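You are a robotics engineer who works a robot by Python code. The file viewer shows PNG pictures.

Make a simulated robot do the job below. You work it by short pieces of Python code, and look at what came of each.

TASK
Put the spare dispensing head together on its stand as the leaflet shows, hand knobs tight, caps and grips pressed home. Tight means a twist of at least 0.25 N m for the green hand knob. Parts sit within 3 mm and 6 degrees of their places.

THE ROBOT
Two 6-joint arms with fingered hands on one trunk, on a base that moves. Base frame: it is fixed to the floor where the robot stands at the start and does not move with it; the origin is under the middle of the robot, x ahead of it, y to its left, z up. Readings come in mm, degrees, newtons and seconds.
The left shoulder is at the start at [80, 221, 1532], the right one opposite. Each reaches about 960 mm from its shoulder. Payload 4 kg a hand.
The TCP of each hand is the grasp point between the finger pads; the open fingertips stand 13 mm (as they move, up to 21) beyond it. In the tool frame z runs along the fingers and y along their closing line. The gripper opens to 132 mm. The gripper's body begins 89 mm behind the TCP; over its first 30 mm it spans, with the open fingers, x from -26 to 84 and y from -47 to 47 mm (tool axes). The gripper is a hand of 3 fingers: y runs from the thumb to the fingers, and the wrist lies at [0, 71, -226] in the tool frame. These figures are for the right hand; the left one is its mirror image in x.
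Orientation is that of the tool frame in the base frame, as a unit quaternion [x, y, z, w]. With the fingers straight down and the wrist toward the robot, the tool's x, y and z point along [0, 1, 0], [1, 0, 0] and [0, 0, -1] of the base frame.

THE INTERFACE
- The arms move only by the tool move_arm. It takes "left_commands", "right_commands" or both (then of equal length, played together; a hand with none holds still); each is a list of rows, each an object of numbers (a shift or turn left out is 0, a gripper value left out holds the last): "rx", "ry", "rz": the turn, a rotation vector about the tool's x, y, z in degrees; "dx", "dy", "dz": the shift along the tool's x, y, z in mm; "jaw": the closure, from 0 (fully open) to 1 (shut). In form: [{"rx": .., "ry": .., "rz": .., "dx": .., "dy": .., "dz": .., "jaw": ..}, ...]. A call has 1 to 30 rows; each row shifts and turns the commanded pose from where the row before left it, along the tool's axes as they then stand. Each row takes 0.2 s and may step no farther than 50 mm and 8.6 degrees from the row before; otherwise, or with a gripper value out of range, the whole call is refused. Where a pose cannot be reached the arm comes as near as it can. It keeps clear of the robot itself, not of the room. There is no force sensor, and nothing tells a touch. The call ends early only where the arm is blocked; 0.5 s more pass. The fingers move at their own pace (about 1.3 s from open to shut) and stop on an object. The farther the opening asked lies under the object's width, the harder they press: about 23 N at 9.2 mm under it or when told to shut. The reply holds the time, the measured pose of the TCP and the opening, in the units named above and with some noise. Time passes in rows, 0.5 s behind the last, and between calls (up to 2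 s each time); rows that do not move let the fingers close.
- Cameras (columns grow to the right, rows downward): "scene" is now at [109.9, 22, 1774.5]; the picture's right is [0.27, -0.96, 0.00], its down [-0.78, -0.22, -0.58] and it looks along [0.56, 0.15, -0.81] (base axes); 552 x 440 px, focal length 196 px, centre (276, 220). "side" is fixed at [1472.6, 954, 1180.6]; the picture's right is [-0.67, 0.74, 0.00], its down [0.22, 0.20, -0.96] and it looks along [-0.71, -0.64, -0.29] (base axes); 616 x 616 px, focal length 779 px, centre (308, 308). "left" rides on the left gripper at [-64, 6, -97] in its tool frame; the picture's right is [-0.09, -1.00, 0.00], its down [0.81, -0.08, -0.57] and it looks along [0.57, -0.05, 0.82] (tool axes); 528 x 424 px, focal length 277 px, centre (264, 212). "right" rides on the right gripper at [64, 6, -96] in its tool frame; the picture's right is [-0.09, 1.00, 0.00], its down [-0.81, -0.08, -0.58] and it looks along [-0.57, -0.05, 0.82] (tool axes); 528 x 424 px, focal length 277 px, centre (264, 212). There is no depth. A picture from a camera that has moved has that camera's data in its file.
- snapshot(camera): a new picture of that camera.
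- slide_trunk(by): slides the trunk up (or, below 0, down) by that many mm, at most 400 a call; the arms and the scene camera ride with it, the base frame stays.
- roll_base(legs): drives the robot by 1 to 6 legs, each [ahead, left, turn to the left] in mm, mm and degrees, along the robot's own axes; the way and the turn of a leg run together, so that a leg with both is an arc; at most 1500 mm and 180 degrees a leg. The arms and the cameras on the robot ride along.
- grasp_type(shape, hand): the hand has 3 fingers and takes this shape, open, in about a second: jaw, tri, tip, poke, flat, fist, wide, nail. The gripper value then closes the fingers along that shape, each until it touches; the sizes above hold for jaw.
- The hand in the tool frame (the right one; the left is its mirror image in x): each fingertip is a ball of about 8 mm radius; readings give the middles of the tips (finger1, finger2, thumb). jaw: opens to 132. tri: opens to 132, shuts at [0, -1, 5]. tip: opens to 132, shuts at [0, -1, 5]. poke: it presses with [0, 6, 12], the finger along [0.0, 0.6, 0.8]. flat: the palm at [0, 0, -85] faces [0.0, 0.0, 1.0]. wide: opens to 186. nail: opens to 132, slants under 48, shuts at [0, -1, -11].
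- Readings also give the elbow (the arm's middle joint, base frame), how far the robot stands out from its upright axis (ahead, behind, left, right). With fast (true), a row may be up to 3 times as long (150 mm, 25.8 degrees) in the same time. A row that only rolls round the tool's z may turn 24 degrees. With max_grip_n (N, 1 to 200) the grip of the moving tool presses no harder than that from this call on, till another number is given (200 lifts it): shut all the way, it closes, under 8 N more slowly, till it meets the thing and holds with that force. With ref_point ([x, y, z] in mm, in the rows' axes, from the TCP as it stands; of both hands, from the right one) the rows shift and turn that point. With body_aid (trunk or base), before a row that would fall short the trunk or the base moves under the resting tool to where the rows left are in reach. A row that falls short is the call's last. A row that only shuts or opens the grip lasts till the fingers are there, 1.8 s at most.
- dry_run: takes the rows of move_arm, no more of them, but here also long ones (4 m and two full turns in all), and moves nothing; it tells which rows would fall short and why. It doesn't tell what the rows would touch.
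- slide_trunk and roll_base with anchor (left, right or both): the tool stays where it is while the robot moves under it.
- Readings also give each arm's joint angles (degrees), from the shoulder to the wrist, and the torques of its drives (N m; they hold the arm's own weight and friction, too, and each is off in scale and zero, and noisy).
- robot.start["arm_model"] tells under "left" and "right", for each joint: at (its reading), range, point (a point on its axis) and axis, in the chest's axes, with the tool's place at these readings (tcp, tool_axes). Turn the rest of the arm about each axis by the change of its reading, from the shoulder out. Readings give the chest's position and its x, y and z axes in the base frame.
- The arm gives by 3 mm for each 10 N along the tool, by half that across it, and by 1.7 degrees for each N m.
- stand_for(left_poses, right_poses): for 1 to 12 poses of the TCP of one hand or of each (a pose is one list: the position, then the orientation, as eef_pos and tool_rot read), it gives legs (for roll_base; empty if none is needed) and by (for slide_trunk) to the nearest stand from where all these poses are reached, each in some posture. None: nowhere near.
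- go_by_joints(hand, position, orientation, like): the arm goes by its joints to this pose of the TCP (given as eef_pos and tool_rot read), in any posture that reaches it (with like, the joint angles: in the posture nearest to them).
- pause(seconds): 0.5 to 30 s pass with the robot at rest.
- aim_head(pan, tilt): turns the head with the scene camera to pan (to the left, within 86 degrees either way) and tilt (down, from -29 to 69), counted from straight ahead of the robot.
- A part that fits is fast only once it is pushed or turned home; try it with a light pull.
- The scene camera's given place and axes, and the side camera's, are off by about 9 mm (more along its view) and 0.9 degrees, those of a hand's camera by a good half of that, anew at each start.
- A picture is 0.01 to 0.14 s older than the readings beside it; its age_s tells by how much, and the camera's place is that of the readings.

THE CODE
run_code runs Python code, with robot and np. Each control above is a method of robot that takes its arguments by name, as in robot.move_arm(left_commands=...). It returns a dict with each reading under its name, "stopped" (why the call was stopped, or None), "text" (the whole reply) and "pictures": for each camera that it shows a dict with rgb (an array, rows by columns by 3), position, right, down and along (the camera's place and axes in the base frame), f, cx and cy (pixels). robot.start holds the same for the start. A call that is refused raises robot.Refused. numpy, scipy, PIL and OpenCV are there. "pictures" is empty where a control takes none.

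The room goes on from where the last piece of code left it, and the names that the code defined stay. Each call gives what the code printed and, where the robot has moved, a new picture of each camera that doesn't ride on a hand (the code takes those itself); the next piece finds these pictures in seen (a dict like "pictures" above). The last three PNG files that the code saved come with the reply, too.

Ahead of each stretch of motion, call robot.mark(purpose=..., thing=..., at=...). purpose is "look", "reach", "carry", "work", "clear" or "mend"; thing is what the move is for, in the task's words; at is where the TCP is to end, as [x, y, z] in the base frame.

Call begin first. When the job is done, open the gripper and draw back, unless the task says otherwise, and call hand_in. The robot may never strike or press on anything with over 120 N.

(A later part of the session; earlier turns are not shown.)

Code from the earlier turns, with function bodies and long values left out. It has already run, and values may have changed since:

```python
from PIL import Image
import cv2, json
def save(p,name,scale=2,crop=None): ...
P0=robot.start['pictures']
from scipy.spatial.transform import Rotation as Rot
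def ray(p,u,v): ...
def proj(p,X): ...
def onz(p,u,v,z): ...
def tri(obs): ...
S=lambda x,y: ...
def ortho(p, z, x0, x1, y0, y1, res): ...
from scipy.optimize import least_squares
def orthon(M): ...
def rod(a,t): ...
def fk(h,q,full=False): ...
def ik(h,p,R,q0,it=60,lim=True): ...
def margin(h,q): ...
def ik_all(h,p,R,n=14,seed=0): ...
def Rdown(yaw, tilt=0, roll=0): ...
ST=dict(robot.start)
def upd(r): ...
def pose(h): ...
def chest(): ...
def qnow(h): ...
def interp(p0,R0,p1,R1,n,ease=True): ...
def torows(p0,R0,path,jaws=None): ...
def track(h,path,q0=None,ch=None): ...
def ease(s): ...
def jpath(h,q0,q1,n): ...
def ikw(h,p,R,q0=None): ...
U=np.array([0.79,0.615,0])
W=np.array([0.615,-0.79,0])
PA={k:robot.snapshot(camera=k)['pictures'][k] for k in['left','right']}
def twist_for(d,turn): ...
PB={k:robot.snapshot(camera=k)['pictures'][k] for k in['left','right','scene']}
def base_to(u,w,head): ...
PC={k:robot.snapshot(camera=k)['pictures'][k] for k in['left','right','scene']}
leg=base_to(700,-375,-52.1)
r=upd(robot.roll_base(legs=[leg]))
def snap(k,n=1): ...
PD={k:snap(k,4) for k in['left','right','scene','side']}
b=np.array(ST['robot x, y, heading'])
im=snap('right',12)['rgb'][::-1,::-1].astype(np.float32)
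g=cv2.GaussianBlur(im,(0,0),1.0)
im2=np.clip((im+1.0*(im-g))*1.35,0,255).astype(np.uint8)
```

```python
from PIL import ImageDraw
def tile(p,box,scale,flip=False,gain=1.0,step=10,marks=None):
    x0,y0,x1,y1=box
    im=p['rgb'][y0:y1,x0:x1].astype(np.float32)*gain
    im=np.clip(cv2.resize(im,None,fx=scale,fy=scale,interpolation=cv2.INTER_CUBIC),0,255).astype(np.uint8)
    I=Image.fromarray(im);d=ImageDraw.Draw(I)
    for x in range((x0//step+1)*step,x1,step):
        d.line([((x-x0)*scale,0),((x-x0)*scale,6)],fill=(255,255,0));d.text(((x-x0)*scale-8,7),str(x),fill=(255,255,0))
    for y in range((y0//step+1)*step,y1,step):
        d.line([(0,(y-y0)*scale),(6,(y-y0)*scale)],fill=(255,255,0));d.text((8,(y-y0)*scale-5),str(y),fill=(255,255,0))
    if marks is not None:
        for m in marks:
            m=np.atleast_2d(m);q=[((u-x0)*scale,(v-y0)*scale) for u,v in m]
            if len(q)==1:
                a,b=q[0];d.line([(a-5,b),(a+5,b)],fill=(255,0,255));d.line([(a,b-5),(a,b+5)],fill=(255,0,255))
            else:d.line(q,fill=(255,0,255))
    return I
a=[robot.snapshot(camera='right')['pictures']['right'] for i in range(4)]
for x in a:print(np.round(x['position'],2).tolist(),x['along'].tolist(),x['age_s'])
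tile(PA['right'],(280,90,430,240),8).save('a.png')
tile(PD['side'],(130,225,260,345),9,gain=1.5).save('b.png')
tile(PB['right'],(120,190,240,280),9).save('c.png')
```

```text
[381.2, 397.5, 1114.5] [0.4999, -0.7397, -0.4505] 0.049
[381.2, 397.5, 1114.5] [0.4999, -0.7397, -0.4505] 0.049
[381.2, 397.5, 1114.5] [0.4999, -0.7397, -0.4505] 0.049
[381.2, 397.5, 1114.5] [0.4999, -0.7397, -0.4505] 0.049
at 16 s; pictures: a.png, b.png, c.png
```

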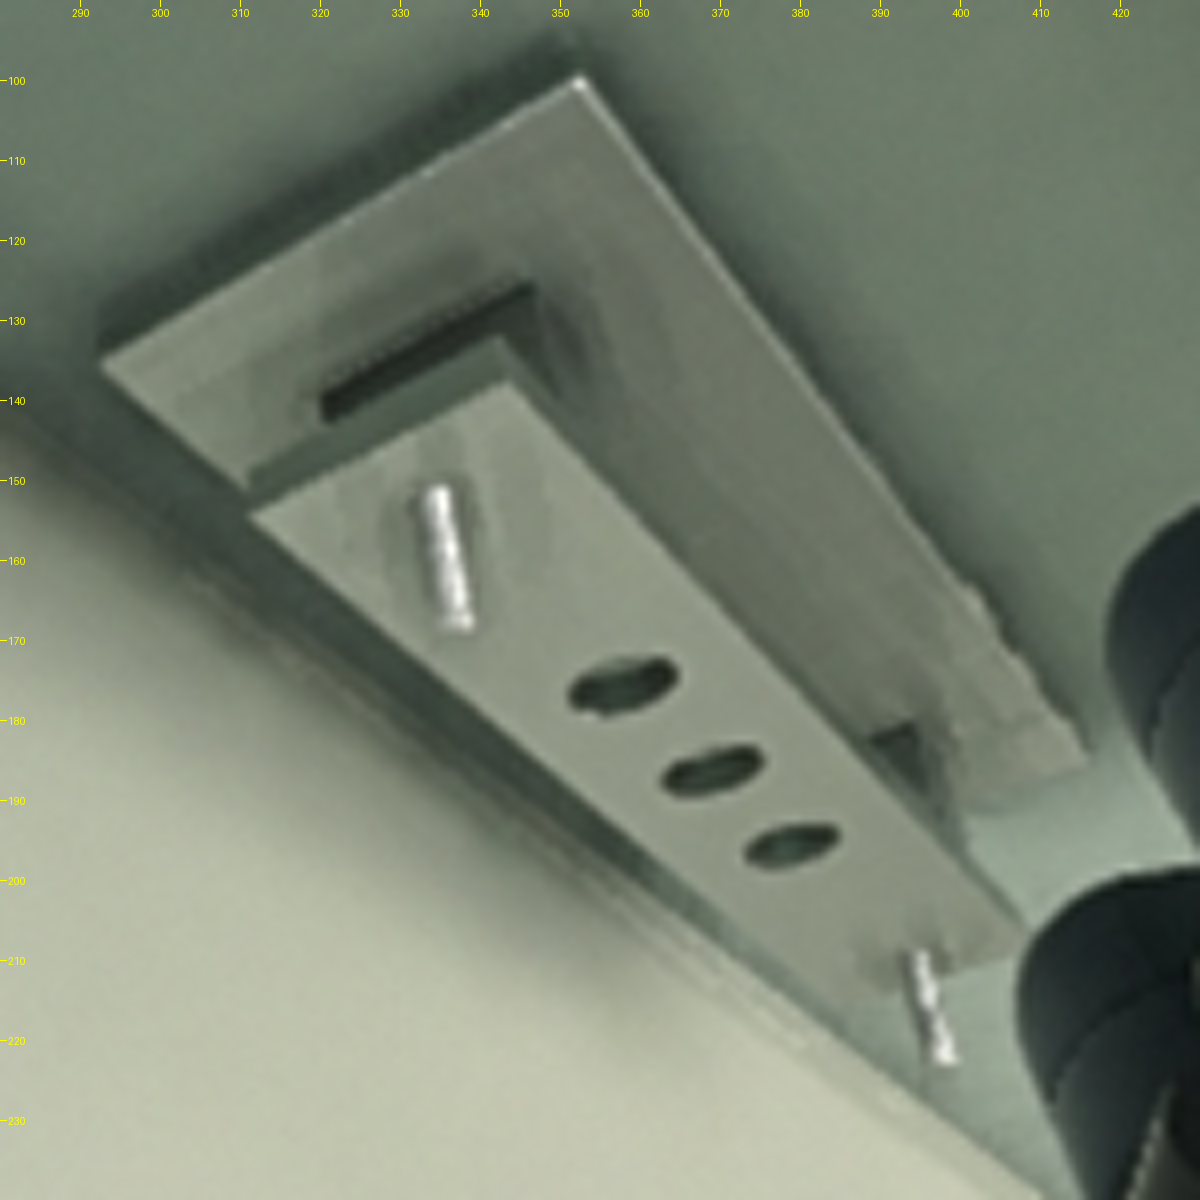

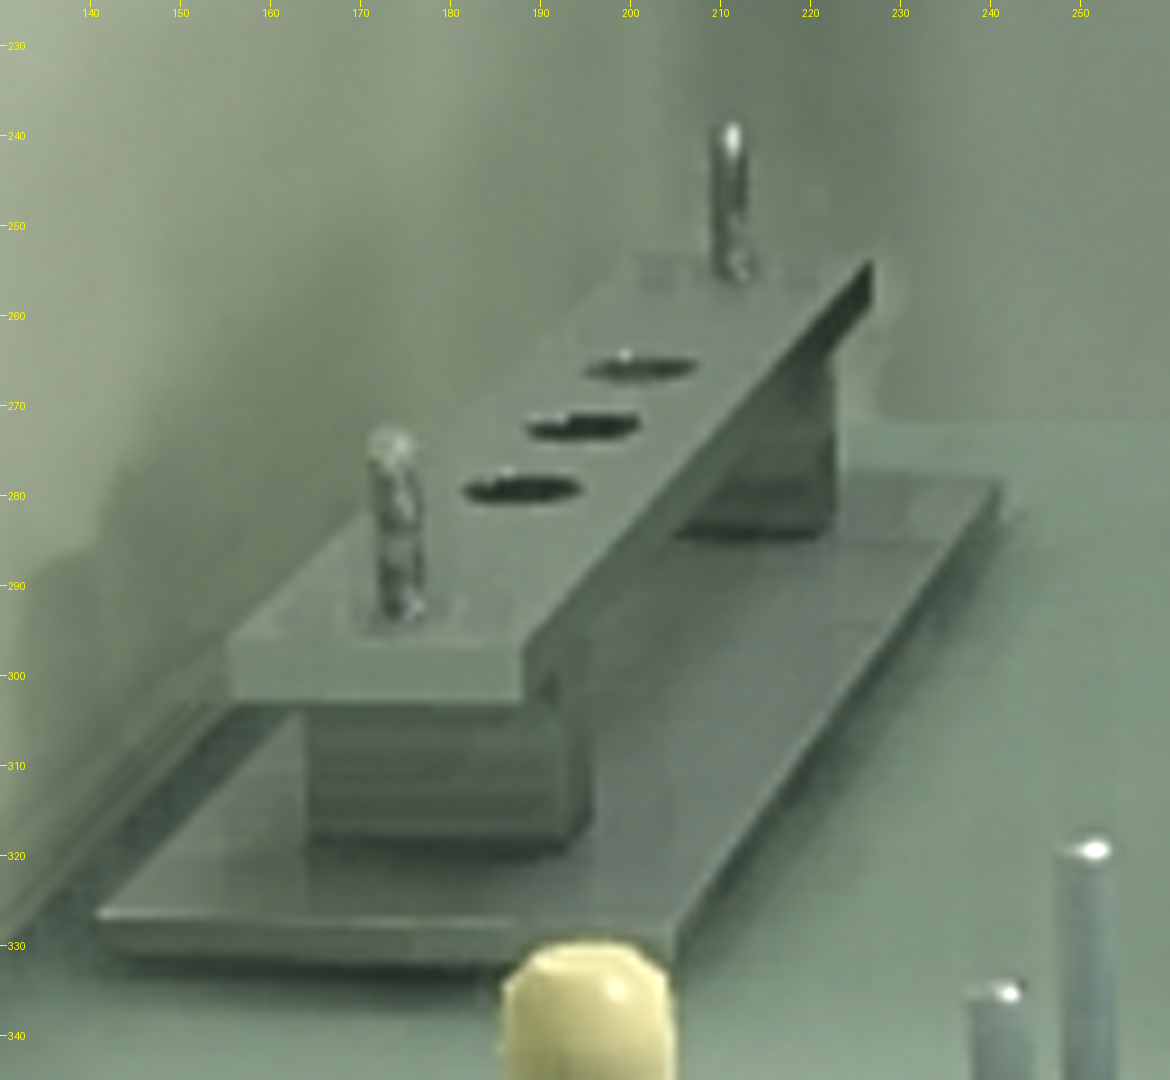

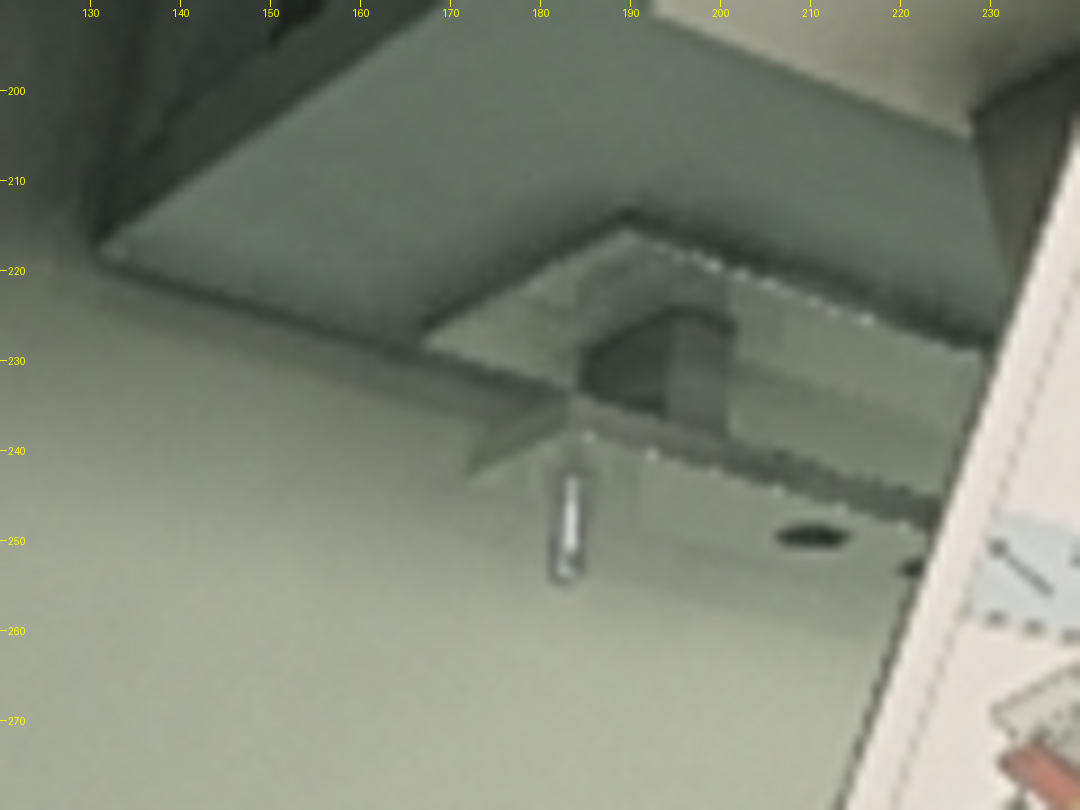

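```python
HEAD=-52.1
TW=rod([0,0,1],np.radians(HEAD))   # table frame -> base frame ; table frame: X toward the wall, Y to the left
VIEWS={'Al':('left',PA['left']),'Ar':('right',PA['right']),'Bl':('left',PB['left']),'Br':('right',PB['right']),'Cl':('left',PC['left']),'Cr':('right',PC['right']),'Dl':('left',PD['left']),'Dr':('right',PD['right']),'S':('side',PD['side'])}
F=lambda x,y,s:(528-x/s,424-y/s)
OBS={}
def add(v,**k):
    for n,uv in k.items():OBS[(v,n)]=np.array(uv,float)
add('Ar',sRb=(334.6,151.2),sRt=(337.5,168.5),sLb=(395.2,209.4),sLt=(398.1,222.5),hR=(357.8,175.8),hM=(369,186.4),hL=(378.9,195.8),bFR=(352.7,100.2),bBR=(292.5,135.6),bFL=(416.5,185.2),tFR=(343.8,137.8),tBR=(311,154.4),tabBR=(242,108.5))
add('S',sRt=(211.2,238.9),sRb=(211.4,255.8),sLt=(173.8,272.8),sLb=(174.6,293.3),hR=(201.2,266),hM=(194.9,272.4),hL=(187.9,279.4),bFR=(241.4,278.4),bFL=(205.3,327.8),tFR=(226.9,253.8),lTL=(313,130),lTR=(294,154),tabFR=(484,275))
add('Br',sRt=(182.9,254.4),sRb=(183.3,242.2),hR=(210.1,249.7),bFR=(189.8,215.6),bBR=(166.7,228.1),tFR=(183.3,237.2),tBR=(172,243.1),tabBR=(130.8,218.3),lTL=F(373,178,2),lTR=F(667,178,2),lBR=F(535,558,2),lBL=F(302,408,2),tabFR=F(358,724,2))
add('Cl',lTL=F(534,190,2),lBL=F(503,670,2));add('Cr',lTR=F(267,207,2),lBR=F(297,676,2),tabBR=F(409,410,2),sRt=F(295,374,2))
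add('Dr',lTR=F(1205,271,3),lBR=F(1304,1065,3),lBL=F(94,1227,3));add('Al',lTL=(176,329.5),lBL=(264.5,159),tabFL=(416,256));add('Bl',tabFL=F(449,302,2))
CAL={k:np.zeros(6) for k in['left','right','side','scene']}
def cam(kind,p,cal=None):
    c=CAL[kind] if cal is None else cal
    Rc=TW.T@orthon(np.stack([p['right'],p['down'],p['along']],1));pos=TW.T@np.array(p['position'])+Rc@c[:3]
    Rc=Rc@Rot.from_rotvec(np.radians(c[3:])).as_matrix()
    q=dict(p);q.update(position=pos,right=Rc[:,0],down=Rc[:,1],along=Rc[:,2]);return q
def V(n):return cam(*VIEWS[n])
def ba(show=True):
    names=sorted({n for v,n in OBS if sum(1 for a,b in OBS if b==n)>1});kinds=['left','right','side'];vs=sorted({v for v,n in OBS if VIEWS[v][0]!='side'})
    X0=np.array([tri([(V(v),*OBS[(v,b)]) for v,b in OBS if b==n])[0] for n in names])
    keys=[k for k in OBS if k[1] in names]
    def f(x):
        cal={k:x[6*i:6*i+6] for i,k in enumerate(kinds)};o=18
        dv={v:x[o+6*i:o+6*i+6] for i,v in enumerate(vs)};o+=6*len(vs);X=x[o:].reshape(-1,3)
        cs={v:cam(VIEWS[v][0],VIEWS[v][1],cal[VIEWS[v][0]]+dv.get(v,0)) for v in {k[0] for k in keys}}
        r=[(proj(cs[v],X[names.index(n)])-OBS[(v,n)])/0.5 for v,n in keys]
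        r+=[cal[k]/np.array([3,3,4,.35,.35,.35])/(1.8 if k=='side' else 1) for k in kinds]+[dv[v]/np.array([.5,.5,.5,.15,.15,.15]) for v in vs]
        return np.concatenate(r)
    s=least_squares(f,np.r_[np.concatenate([CAL[k] for k in kinds]),np.zeros(6*len(vs)),X0.ravel()],loss='soft_l1')
    for i,k in enumerate(kinds):CAL[k]=s.x[6*i:6*i+6]
    PT=dict(zip(names,s.x[18+6*len(vs):].reshape(-1,3)))
    if show:
        for k in kinds:print(k,CAL[k].round(2).tolist())
        res=s.fun[:2*len(keys)].reshape(-1,2)*0.5
        print('rms',res.std(),[(k,r.round(1).tolist()) for k,r in zip(keys,res) if np.abs(r).max()>1])
    return PT
PT=ba()
for k,v in PT.items():print(k,v)
```

```text
left [-1.51, 4.4, 0.73, -0.25, 0.03, 0.04]
right [5.64, -0.96, -2.75, -0.14, 0.23, 0.2]
side [-56.86, 71.6, 26.21, 3.73, 2.1, 0.93]
rms 2.5884417605222696 [(('S', 'lTR'), [14.4, -21.7]), (('Br', 'lTL'), [2.3, 1.0]), (('Br', 'lTR'), [-1.1, -1.9])]
bBR [468.7 410.3 836.7]
bFL [386.2 718.5 830.6]
bFR [373.8 412.  838.7]
hL [429.8 609.3 877. ]
hM [427.7 561.3 878.6]
hR [425.6 513.4 880.6]
lBL [ 91.6 775.9 836.5]
lBR [103.2 361.1 828.7]
lTL [ 236.7  777.4 1095.1]
lTR [ 255.8  361.7 1087.9]
sLb [431.8 697.  874.6]
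sLt [432.4 694.8 903.4]
sRb [420.2 431.1 882.4]
sRt [420.3 431.  911.5]
tBR [446.8 416.4 880.3]
tFR [397.2 415.3 883.1]
tabBR [490.2 329.9 826.9]
tabFL [ -52.9 1425.7  833.2]
tabFR [-64.3 331.  829.9]
at 16 s; pictures: none, as the robot has not moved
```

```python
add('S',lTR=(313,130),lTL=(294,154))
for k in CAL:CAL[k]=np.zeros(6)
PT=ba()
for k,v in PT.items():print(k,v)
tile(PD['side'],(0,300,310,616),5,step=20).save('a.png')
tile(PD['side'],(270,290,600,616),5,step=20).save('b.png')
```

```text
left [-0.61, 0.38, 5.13, -0.1, -0.02, 0.09]
right [1.14, -0.41, -3.45, 0.03, 0.24, -0.06]
side [-1.66, -0.79, 2.95, 0.45, -0.24, 0.21]
rms 0.2654888235181271 []
bBR [473.5 408.7 832.4]
bFL [384.  698.2 833.9]
bFR [378.  411.2 832.9]
hL [430.  597.3 878.8]
hM [428.8 552.9 878.9]
hR [427.8 508.9 878.8]
lBL [ 95.  777.5 827.9]
lBR [102.1 355.5 828.7]
lTL [ 245.7  780.6 1087.7]
lTR [ 252.5  357.8 1088.3]
sLb [430.6 678.  878.6]
sLt [431.1 673.9 908. ]
sRb [424.7 430.4 878. ]
sRt [424.4 429.8 907.9]
tBR [451.3 415.1 876.4]
tFR [401.5 414.6 878.4]
tabBR [495.2 327.3 823.5]
tabFL [ -44.6 1440.5  820.7]
tabFR [-61.6 328.8 824.9]
at 16 s; pictures: a.png, b.png
```

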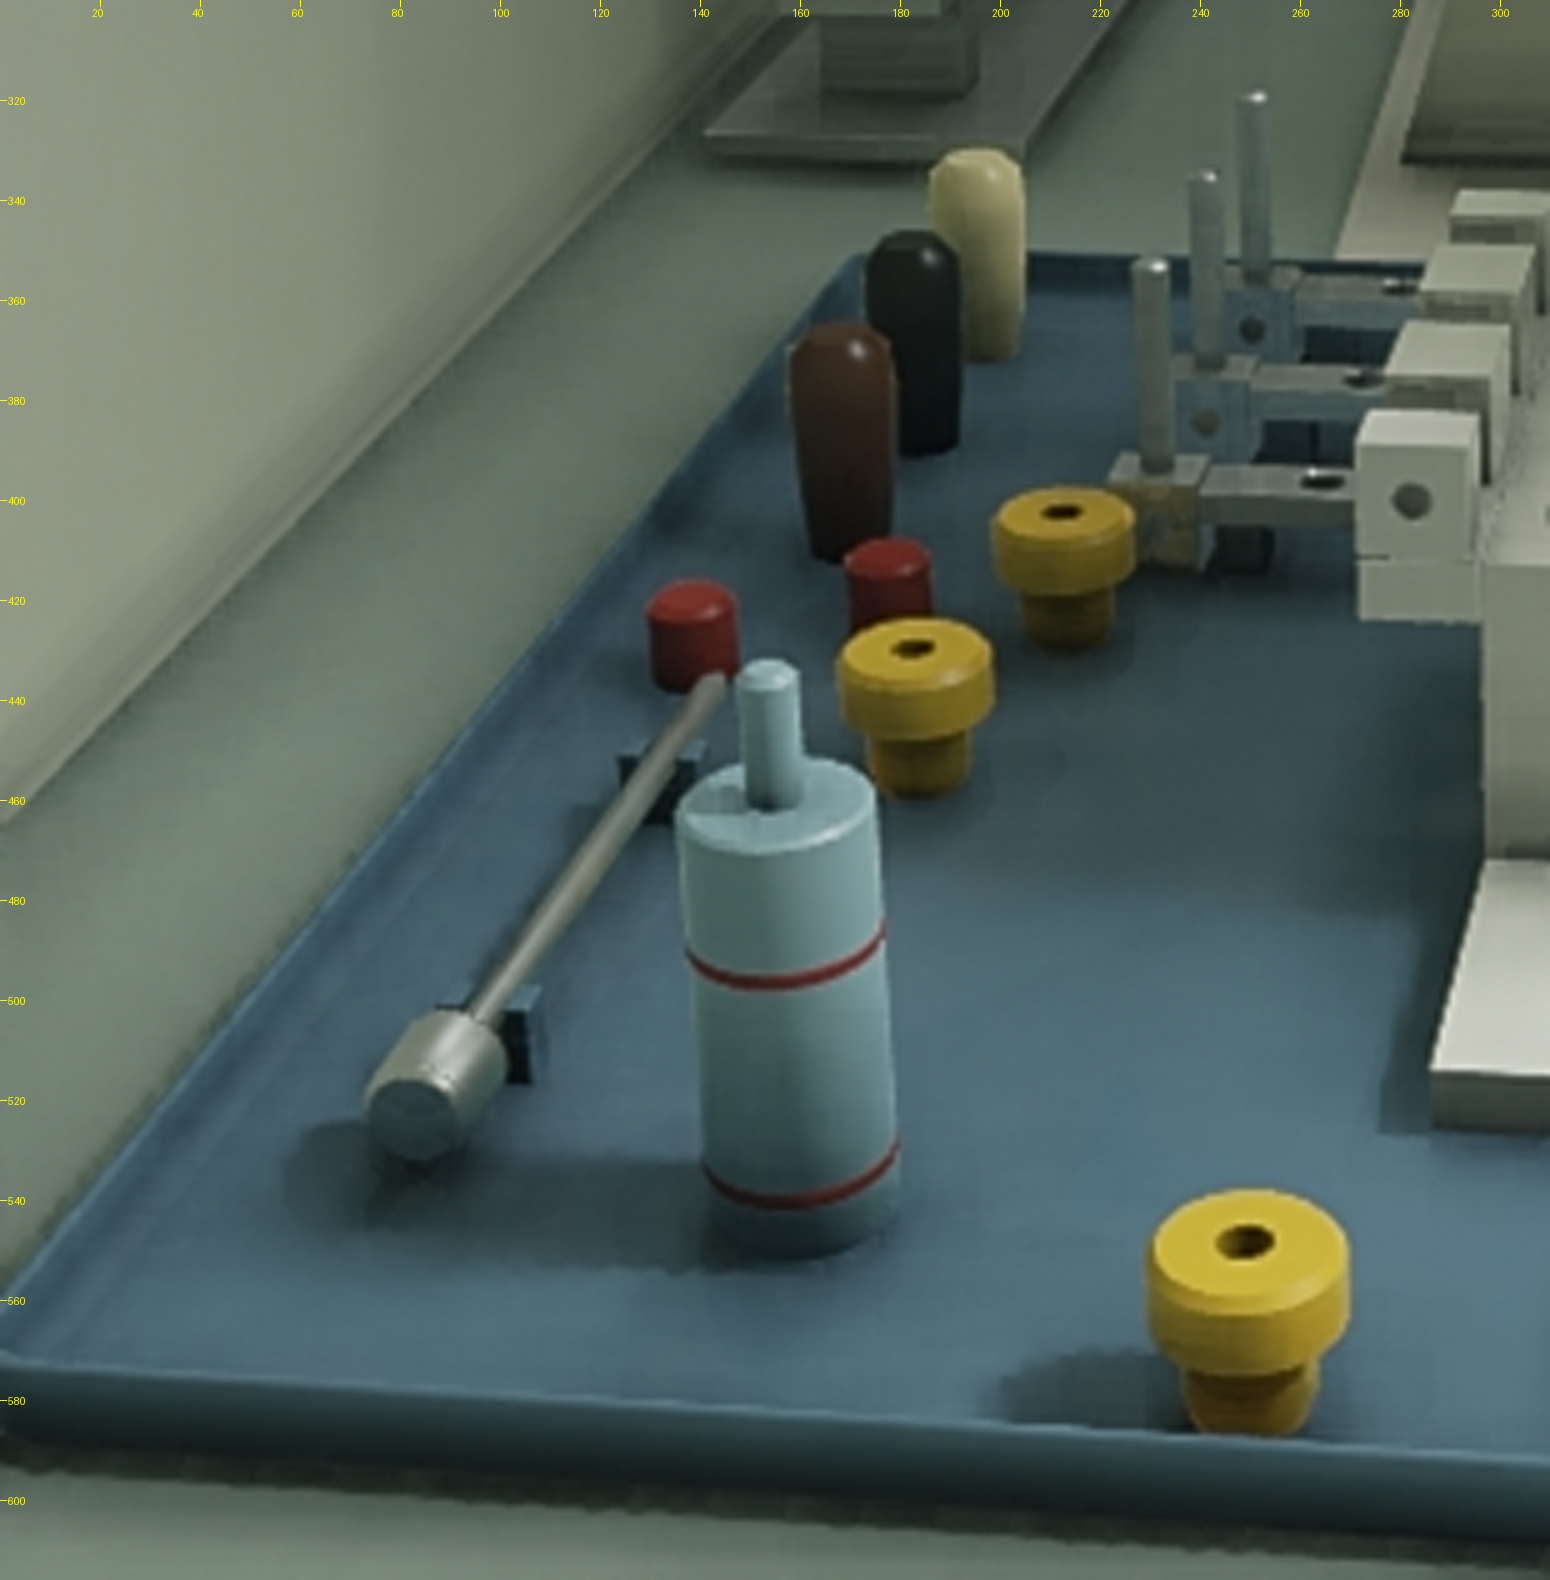

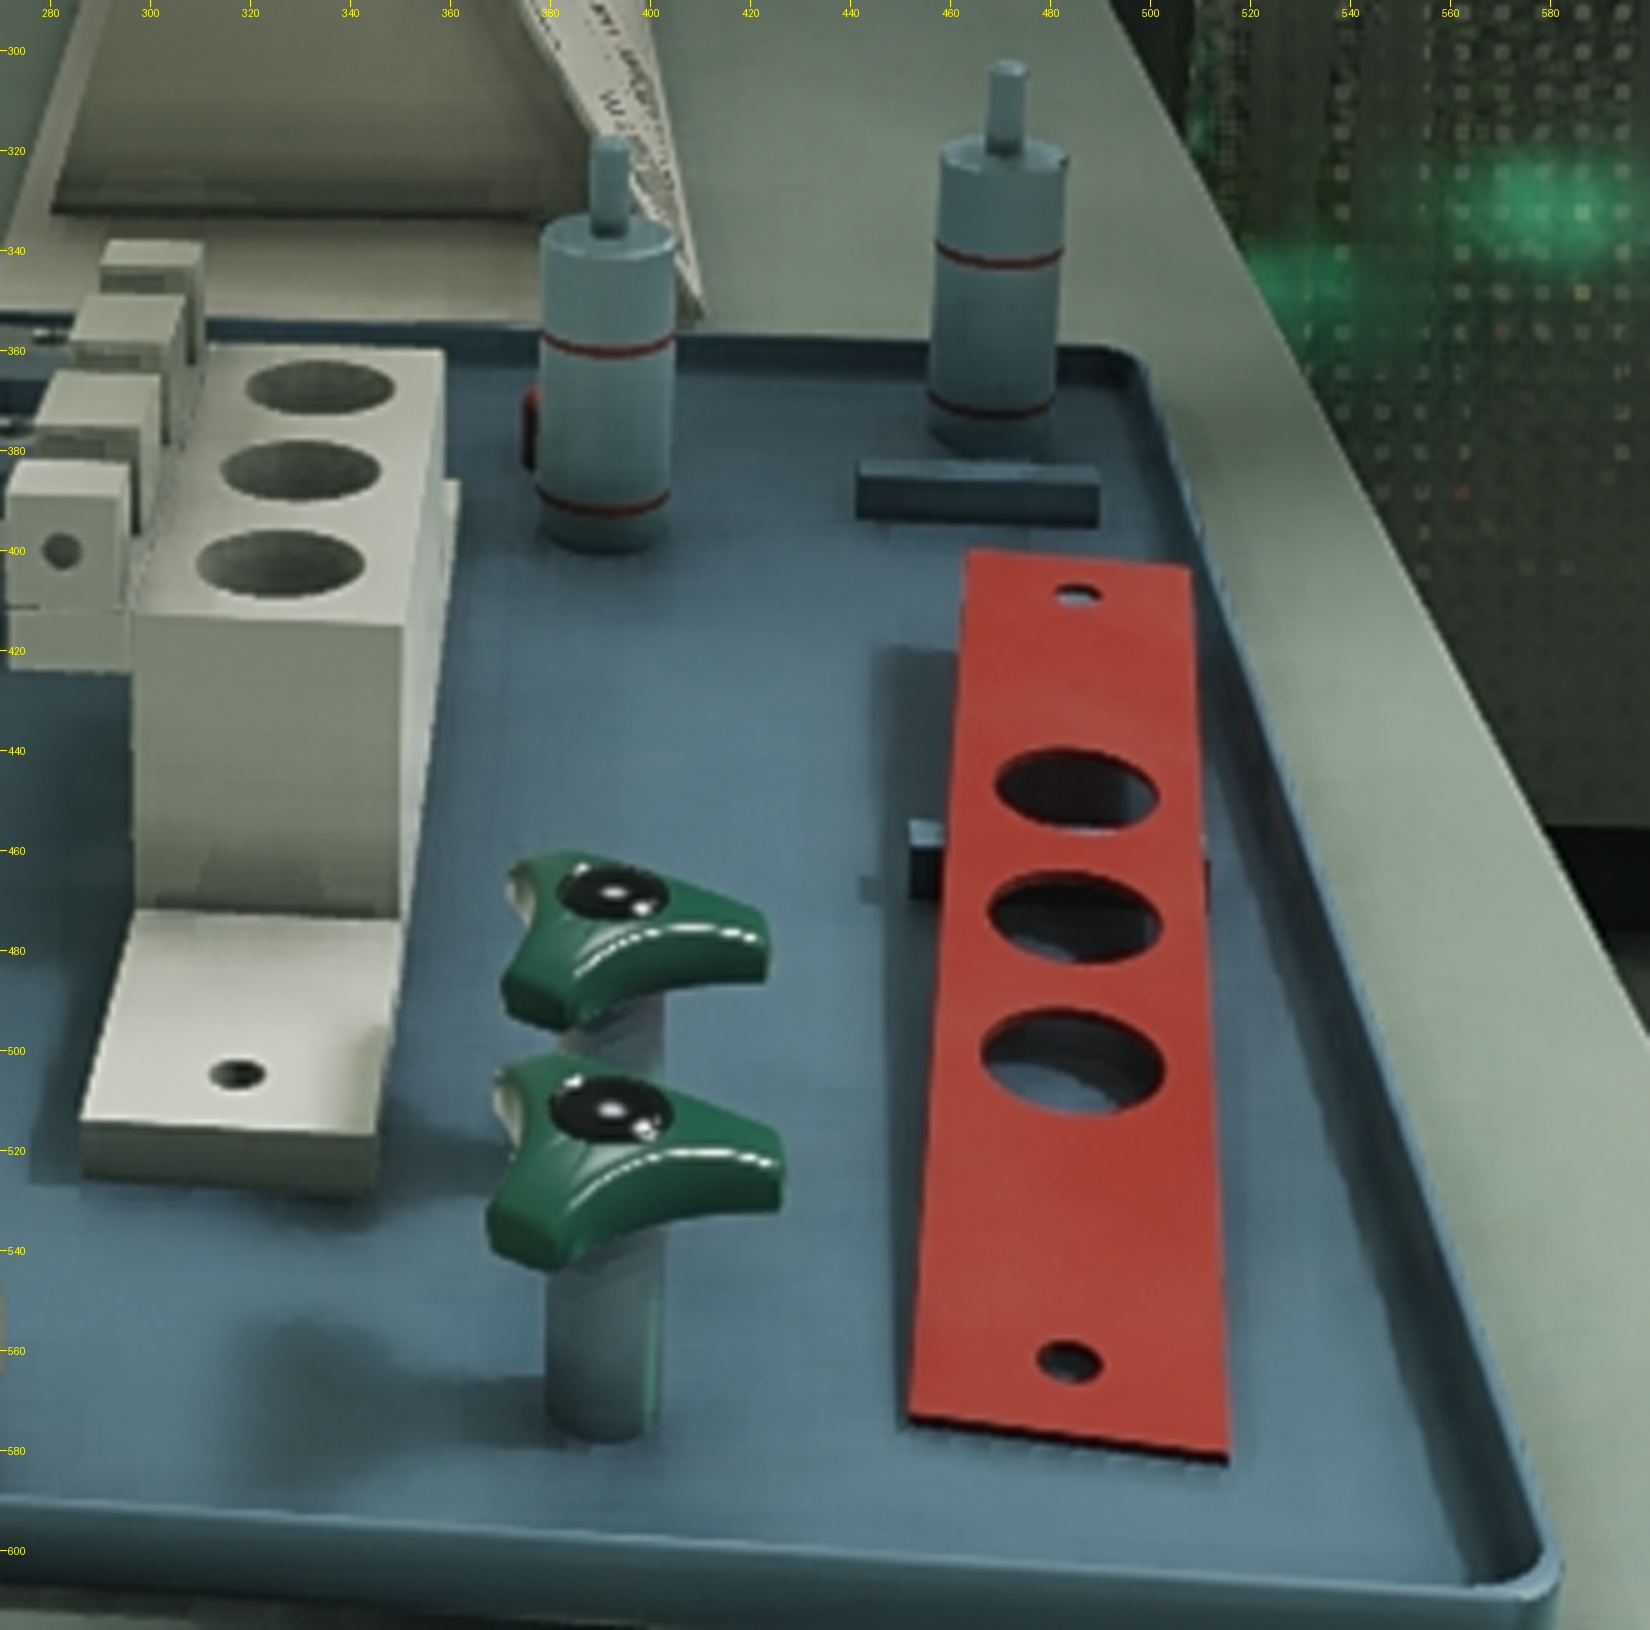

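```python
def flipped(p):
    q=dict(p);q['rgb']=p['rgb'][::-1,::-1];q['right']=-np.array(p['right']);q['down']=-np.array(p['down']);return q
tile(flipped(PD['left']),(90,195,290,365),8).save('a.png')
tile(flipped(PD['left']),(270,210,470,395),8).save('b.png')
tile(flipped(PC['left']),(0,170,260,400),6).save('c.png')
```

```text
at 16 s; pictures: a.png, b.png, c.png
```

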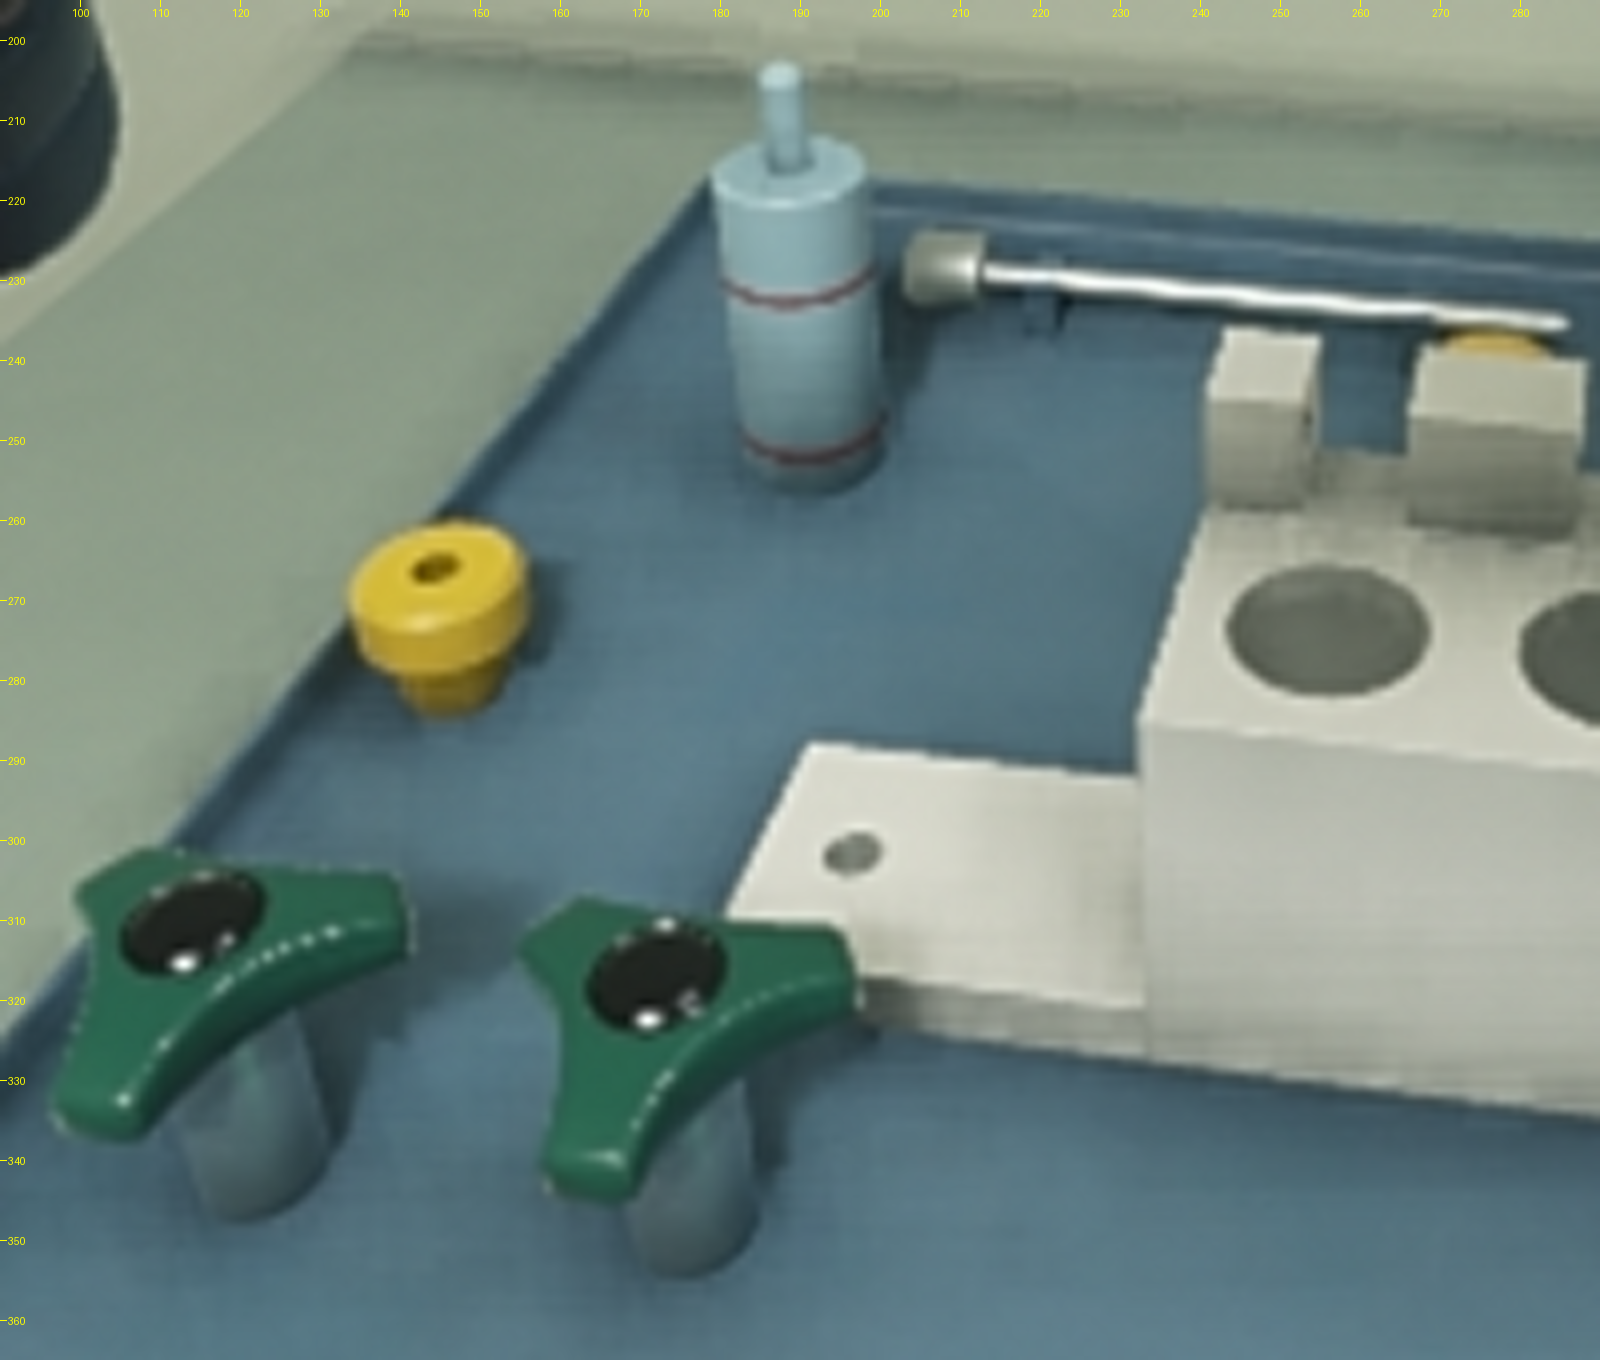

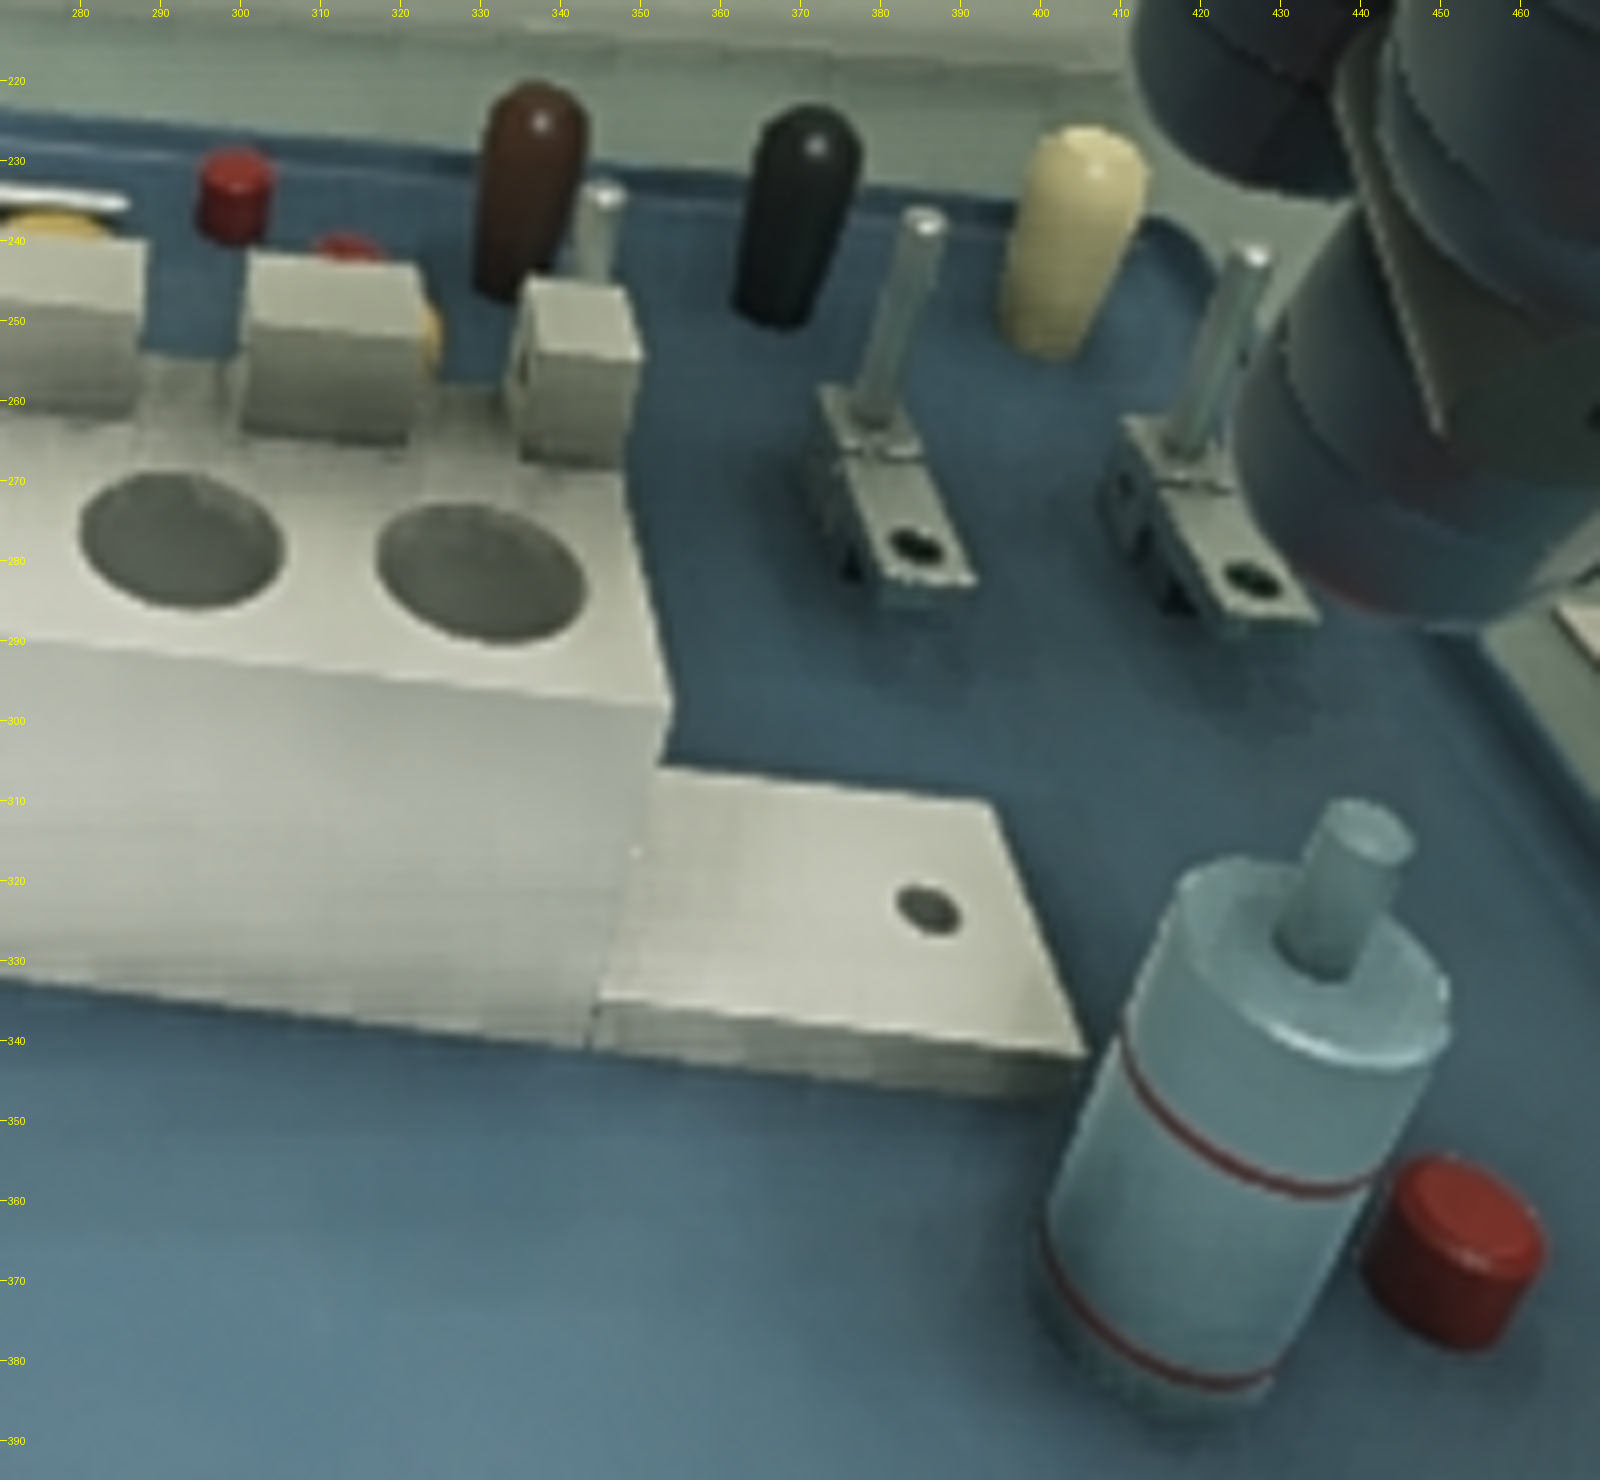

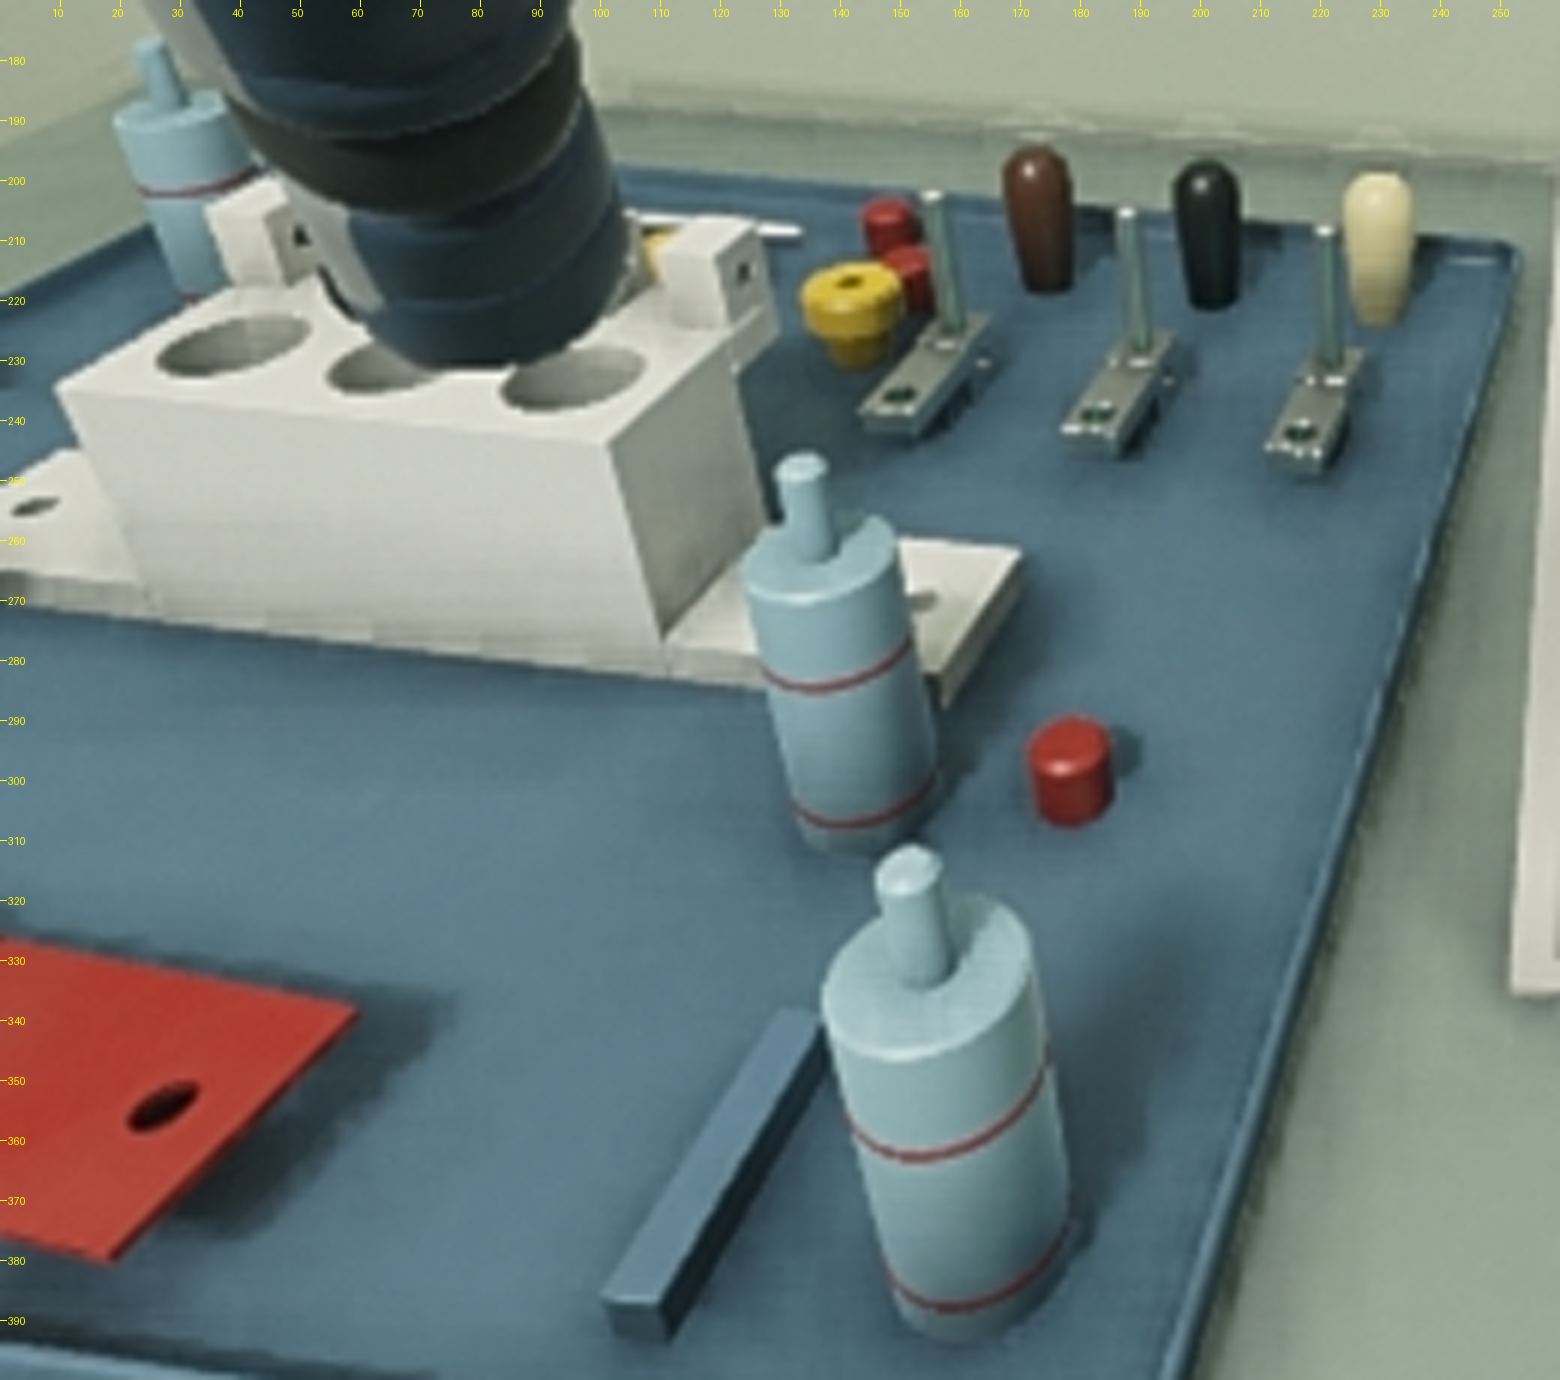

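```python
def addt(v,x0,y0,s,flip,**k):
    for n,(x,y) in k.items():
        u,w=x0+x/s,y0+y/s
        if flip:u,w=528-u,424-w
        OBS[(v,n)]=np.array([u,w])
addt('Dl',90,195,8,True,p1t=(781,75),p1s=(789,172),n1=(435,568),k1=(193,922),k2=(656,975),eL=(852,853),boL=(1328,630),cFL=(1138,718),eLB=(807,742),pinT=(1566,323),pinH=(905,268),lugLF=(1207,400),lugLB=(1225,327))
addt('Dl',270,210,8,True,c1=(236,168),gBr=(538,95),gBk=(812,118),gCr=(1090,140),l1t=(603,194),l2t=(924,220),l3t=(1250,254),l2h=(916,547),l3h=(1252,580),boM=(182,541),boR=(481,574),cFR=(672,707),eR=(928,910),eRB=(990,801),eRF=(1087,1054),p2t=(1373,832),p2s=(1315,960),c3=(1468,1215),c2=(347,252),lugRF=(644,357),eRFb=(1074,1100))
addt('Cl',0,170,6,True,p1t=(150,47),c1=(889,211),c2=(910,258),n3=(851,282),gBr=(1037,155),gBk=(1206,170),gCr=(1379,182),l1t=(933,197),l2t=(1127,213),l3t=(1326,233),l1h=(899,396),l2h=(1097,414),l3h=(1300,433),boL=(233,344),boR=(574,376),cFL=(55,385),cFR=(608,442),eL=(35,507),eRB=(1022,548),p2t=(801,467),p2s=(818,552),p3t=(909,868),p3s=(928,975),c3=(1070,745),gkR=(164,1106),gkRB=(360,1013),gkRF=(112,1262),pinT=(802,232),eRFb=(944,708))
addt('S',0,300,5,False,gCr=(975,160),gBk=(912,242),gBr=(840,335),l3t=(1251,97),l2t=(1204,178),l1t=(1150,265),l3h=(1402,288),l2h=(1362,379),l1h=(1322,481),c1=(692,600),c2=(888,557),n3=(1061,512),n2=(912,648),n1=(1245,1241),p1t=(768,674),p1s=(776,803),pinT=(715,682),pinH=(411,1120),lugLF=(1468,443),lugLB=(1356,443),eLB=(1432,1072))
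addt('S',270,290,5,False,boR=(320,387),boM=(301,470),boL=(280,563),cFL=(403,625),cFR=(445,350),eL=(237,1073),eRF=(461,480),k2=(613,892),k1=(611,1109),p2t=(611,144),p2s=(609,236),p3t=(1008,68),p3s=(1005,155),gkR=(1077,594),gkRB=(967,548),gkRF=(1191,568),gkL=(1069,1362),gkLB=(908,1412),gkLF=(1230,1453),gkM=(1075,917))
OBS[('Dl','gkL')]=np.array(F(235,1011,2.5));OBS[('Dl','gkLB')]=np.array(F(246,945,2.5))
PT=ba()
for k,v in PT.items():print(k,v,end='; ')
```

```text
left [-2.14, 1.79, 6.47, 0.18, 0.11, 0.02]
right [1.36, -0.63, -2.96, -0.0, 0.18, -0.12]
side [-1.37, 2.76, -0.51, 0.54, -0.31, 0.54]
rms 0.21367359435548092 []
bBR [474.7 409.2 832. ]; bFL [385.5 699.3 833.2]; bFR [379.2 411.7 832.4]; boL [ 189.2 1102.2  896.1]; boM [ 187.7 1058.   896.1]; boR [ 185.9 1014.3  896.4]; c1 [ 384.7 1036.5  844. ]; c2 [ 349.8 1013.3  844.3]; c3 [135.4 880.8 842.9]; cFL [ 166.7 1126.9  895.9]; cFR [161.5 991.4 896.3]; eL [ 192.5 1179.4  838.1]; eLB [ 216.8 1194.9  837.7]; eRB [206.6 919.4 839.7]; eRF [158.3 921.8 839.3]; eRFb [158.2 920.9 829.3]; gBk [366.1 913.6 878.2]; gBr [368.1 973.1 877.9]; gCr [364.3 854.4 878.7]; gkL [  64.6 1239.5  829.8]; gkLB [  89.3 1251.1  828.3]; gkR [ 30.8 998.8 847.9]; gkRB [ 50.7 979.  849. ]; gkRF [  5.4 984.9 848.3]; hL [431.3 597.9 878.4]; hM [430.1 553.4 878.6]; hR [429.  509.5 878.5]; k1 [ 133.6 1249.8  876.3]; k2 [ 131.6 1185.4  876.6]; l1h [262.9 976.7 847.3]; l1t [298.7 975.4 895.5]; l2h [261.2 916.7 847.3]; l2t [296.7 915.8 895.5]; l3h [258.8 856.9 847.7]; l3t [294.7 855.9 895.4]; lBL [ 95.5 777.1 827.3]; lBR [102.2 355.3 828.6]; lTL [ 245.5  780.9 1086.5]; lTR [ 252.2  357.9 1088. ]; lugLB [ 235.8 1124.5  918. ]; lugLF [ 216.1 1124.3  918.1]; n1 [ 235.9 1267.7  853.9]; n3 [ 312.4 1013.8  855.2]; p1s [ 313.2 1223.7  898.1]; p1t [ 313.  1223.7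  919.7]; p2s [125.5 923.6 899. ]; p2t [125.5 923.6 920.2]; p3s [ 30.8 859.7 898.7]; p3t [ 31.4 859.8 920.4]; pinH [ 377.1 1220.6  838.7]; pinT [ 372.7 1062.9  839. ]; sLb [432.  678.7 878.1]; sLt [432.4 674.5 907.7]; sRb [425.7 430.7 877.8]; sRt [425.4 430.1 907.7]; tBR [452.4 415.6 876.1]; tFR [402.5 415.  878.1]; tabBR [496.3 327.5 823.2]; tabFL [ -45.4 1441.5  816.6]; tabFR [-60.9 330.5 822.2];
at 16 s; pictures: none, as the robot has not moved
```

```python
X,e=tri([(P0['scene'],303,356.3),(P0['right'],147,17.5)]);print(X,e)
for uv in [(255,330),(280,332.5),(305,340),(316,352),(319,370),(317,395),(246,342),(238,365),(233,390)]:print(onz(P0['scene'],*uv,X[2]-5),end=' ')
print()
for uv in [(199,10),(196,45),(175,72),(150,80),(90,87),(40,90),(0,80)]:print(onz(P0['right'],*uv,X[2]-15),end=' ')
print()
# wall: baseboard top and floor line in view Cr
c=V('Cr')
for x,y in [(470,792),(770,758),(1050,727)]:print('floor',onz(c,*F(x,y,2),0))
for x,y in [(460,686),(790,652),(1050,626)]:
    o,d=ray(c,*F(x,y,2));print('top',[o+d*(xx-o[0])/d[0] for xx in(495,505,515)])
c=V('Bl')
for x,y in [(537,280),(547,5)]:
    o,d=ray(c,*F(x,y,2));print('corner',o,d)
tile(flipped(PC['right']),(120,160,300,424),5,gain=1.6).save('a.png')
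tile(PA['right'],(200,0,330,160),7,gain=1.6).save('b.png')
tile(P0['side'],(180,0,616,340),3.5,gain=1.3,step=20).save('c.png')
```

```text
[ 170.  -135.7  315.5] [3.5, 3.5]
[227.4 197.3 310.5] [257.1  35.5 310.5] [ 259.  -129.3  310.5] [ 214.3 -206.7  310.5] [ 130.7 -237.2  310.5] [  16.6 -242.2  310.5] [148.8 230.7 310.5] [ 25.4 235.8 310.5] [-88.6 220.6 310.5] 
[ 257.5 -136.4  300.5] [ 240.1 -187.4  300.5] [ 188.9 -228.1  300.5] [ 135.8 -237.5  300.5] [  12.  -239.   300.5] [ -90.8 -235.1  300.5] [-159.1 -210.3  300.5] 
floor [504.2 325.8   0. ]
floor [ 500.9 -273.5    0. ]
floor [ 496.2 -865.1    0. ]
top [array([495. , 313.8, 312.4]), array([505. , 315.3, 299.9]), array([515. , 316.7, 287.4])]
top [array([ 495. , -258.3,  308.6]), array([ 505. , -265.8,  296. ]), array([ 515. , -273.2,  283.5])]
top [array([ 495. , -741.8,  303.3]), array([ 505. , -756.8,  290.7]), array([ 515. , -771.8,  278. ])]
corner [-535.6  442.3 1114.9] [ 0.6  0.8 -0.2]
corner [-535.6  442.3 1114.9] [0.6 0.8 0.2]
at 16 s; pictures: a.png, b.png, c.png
```

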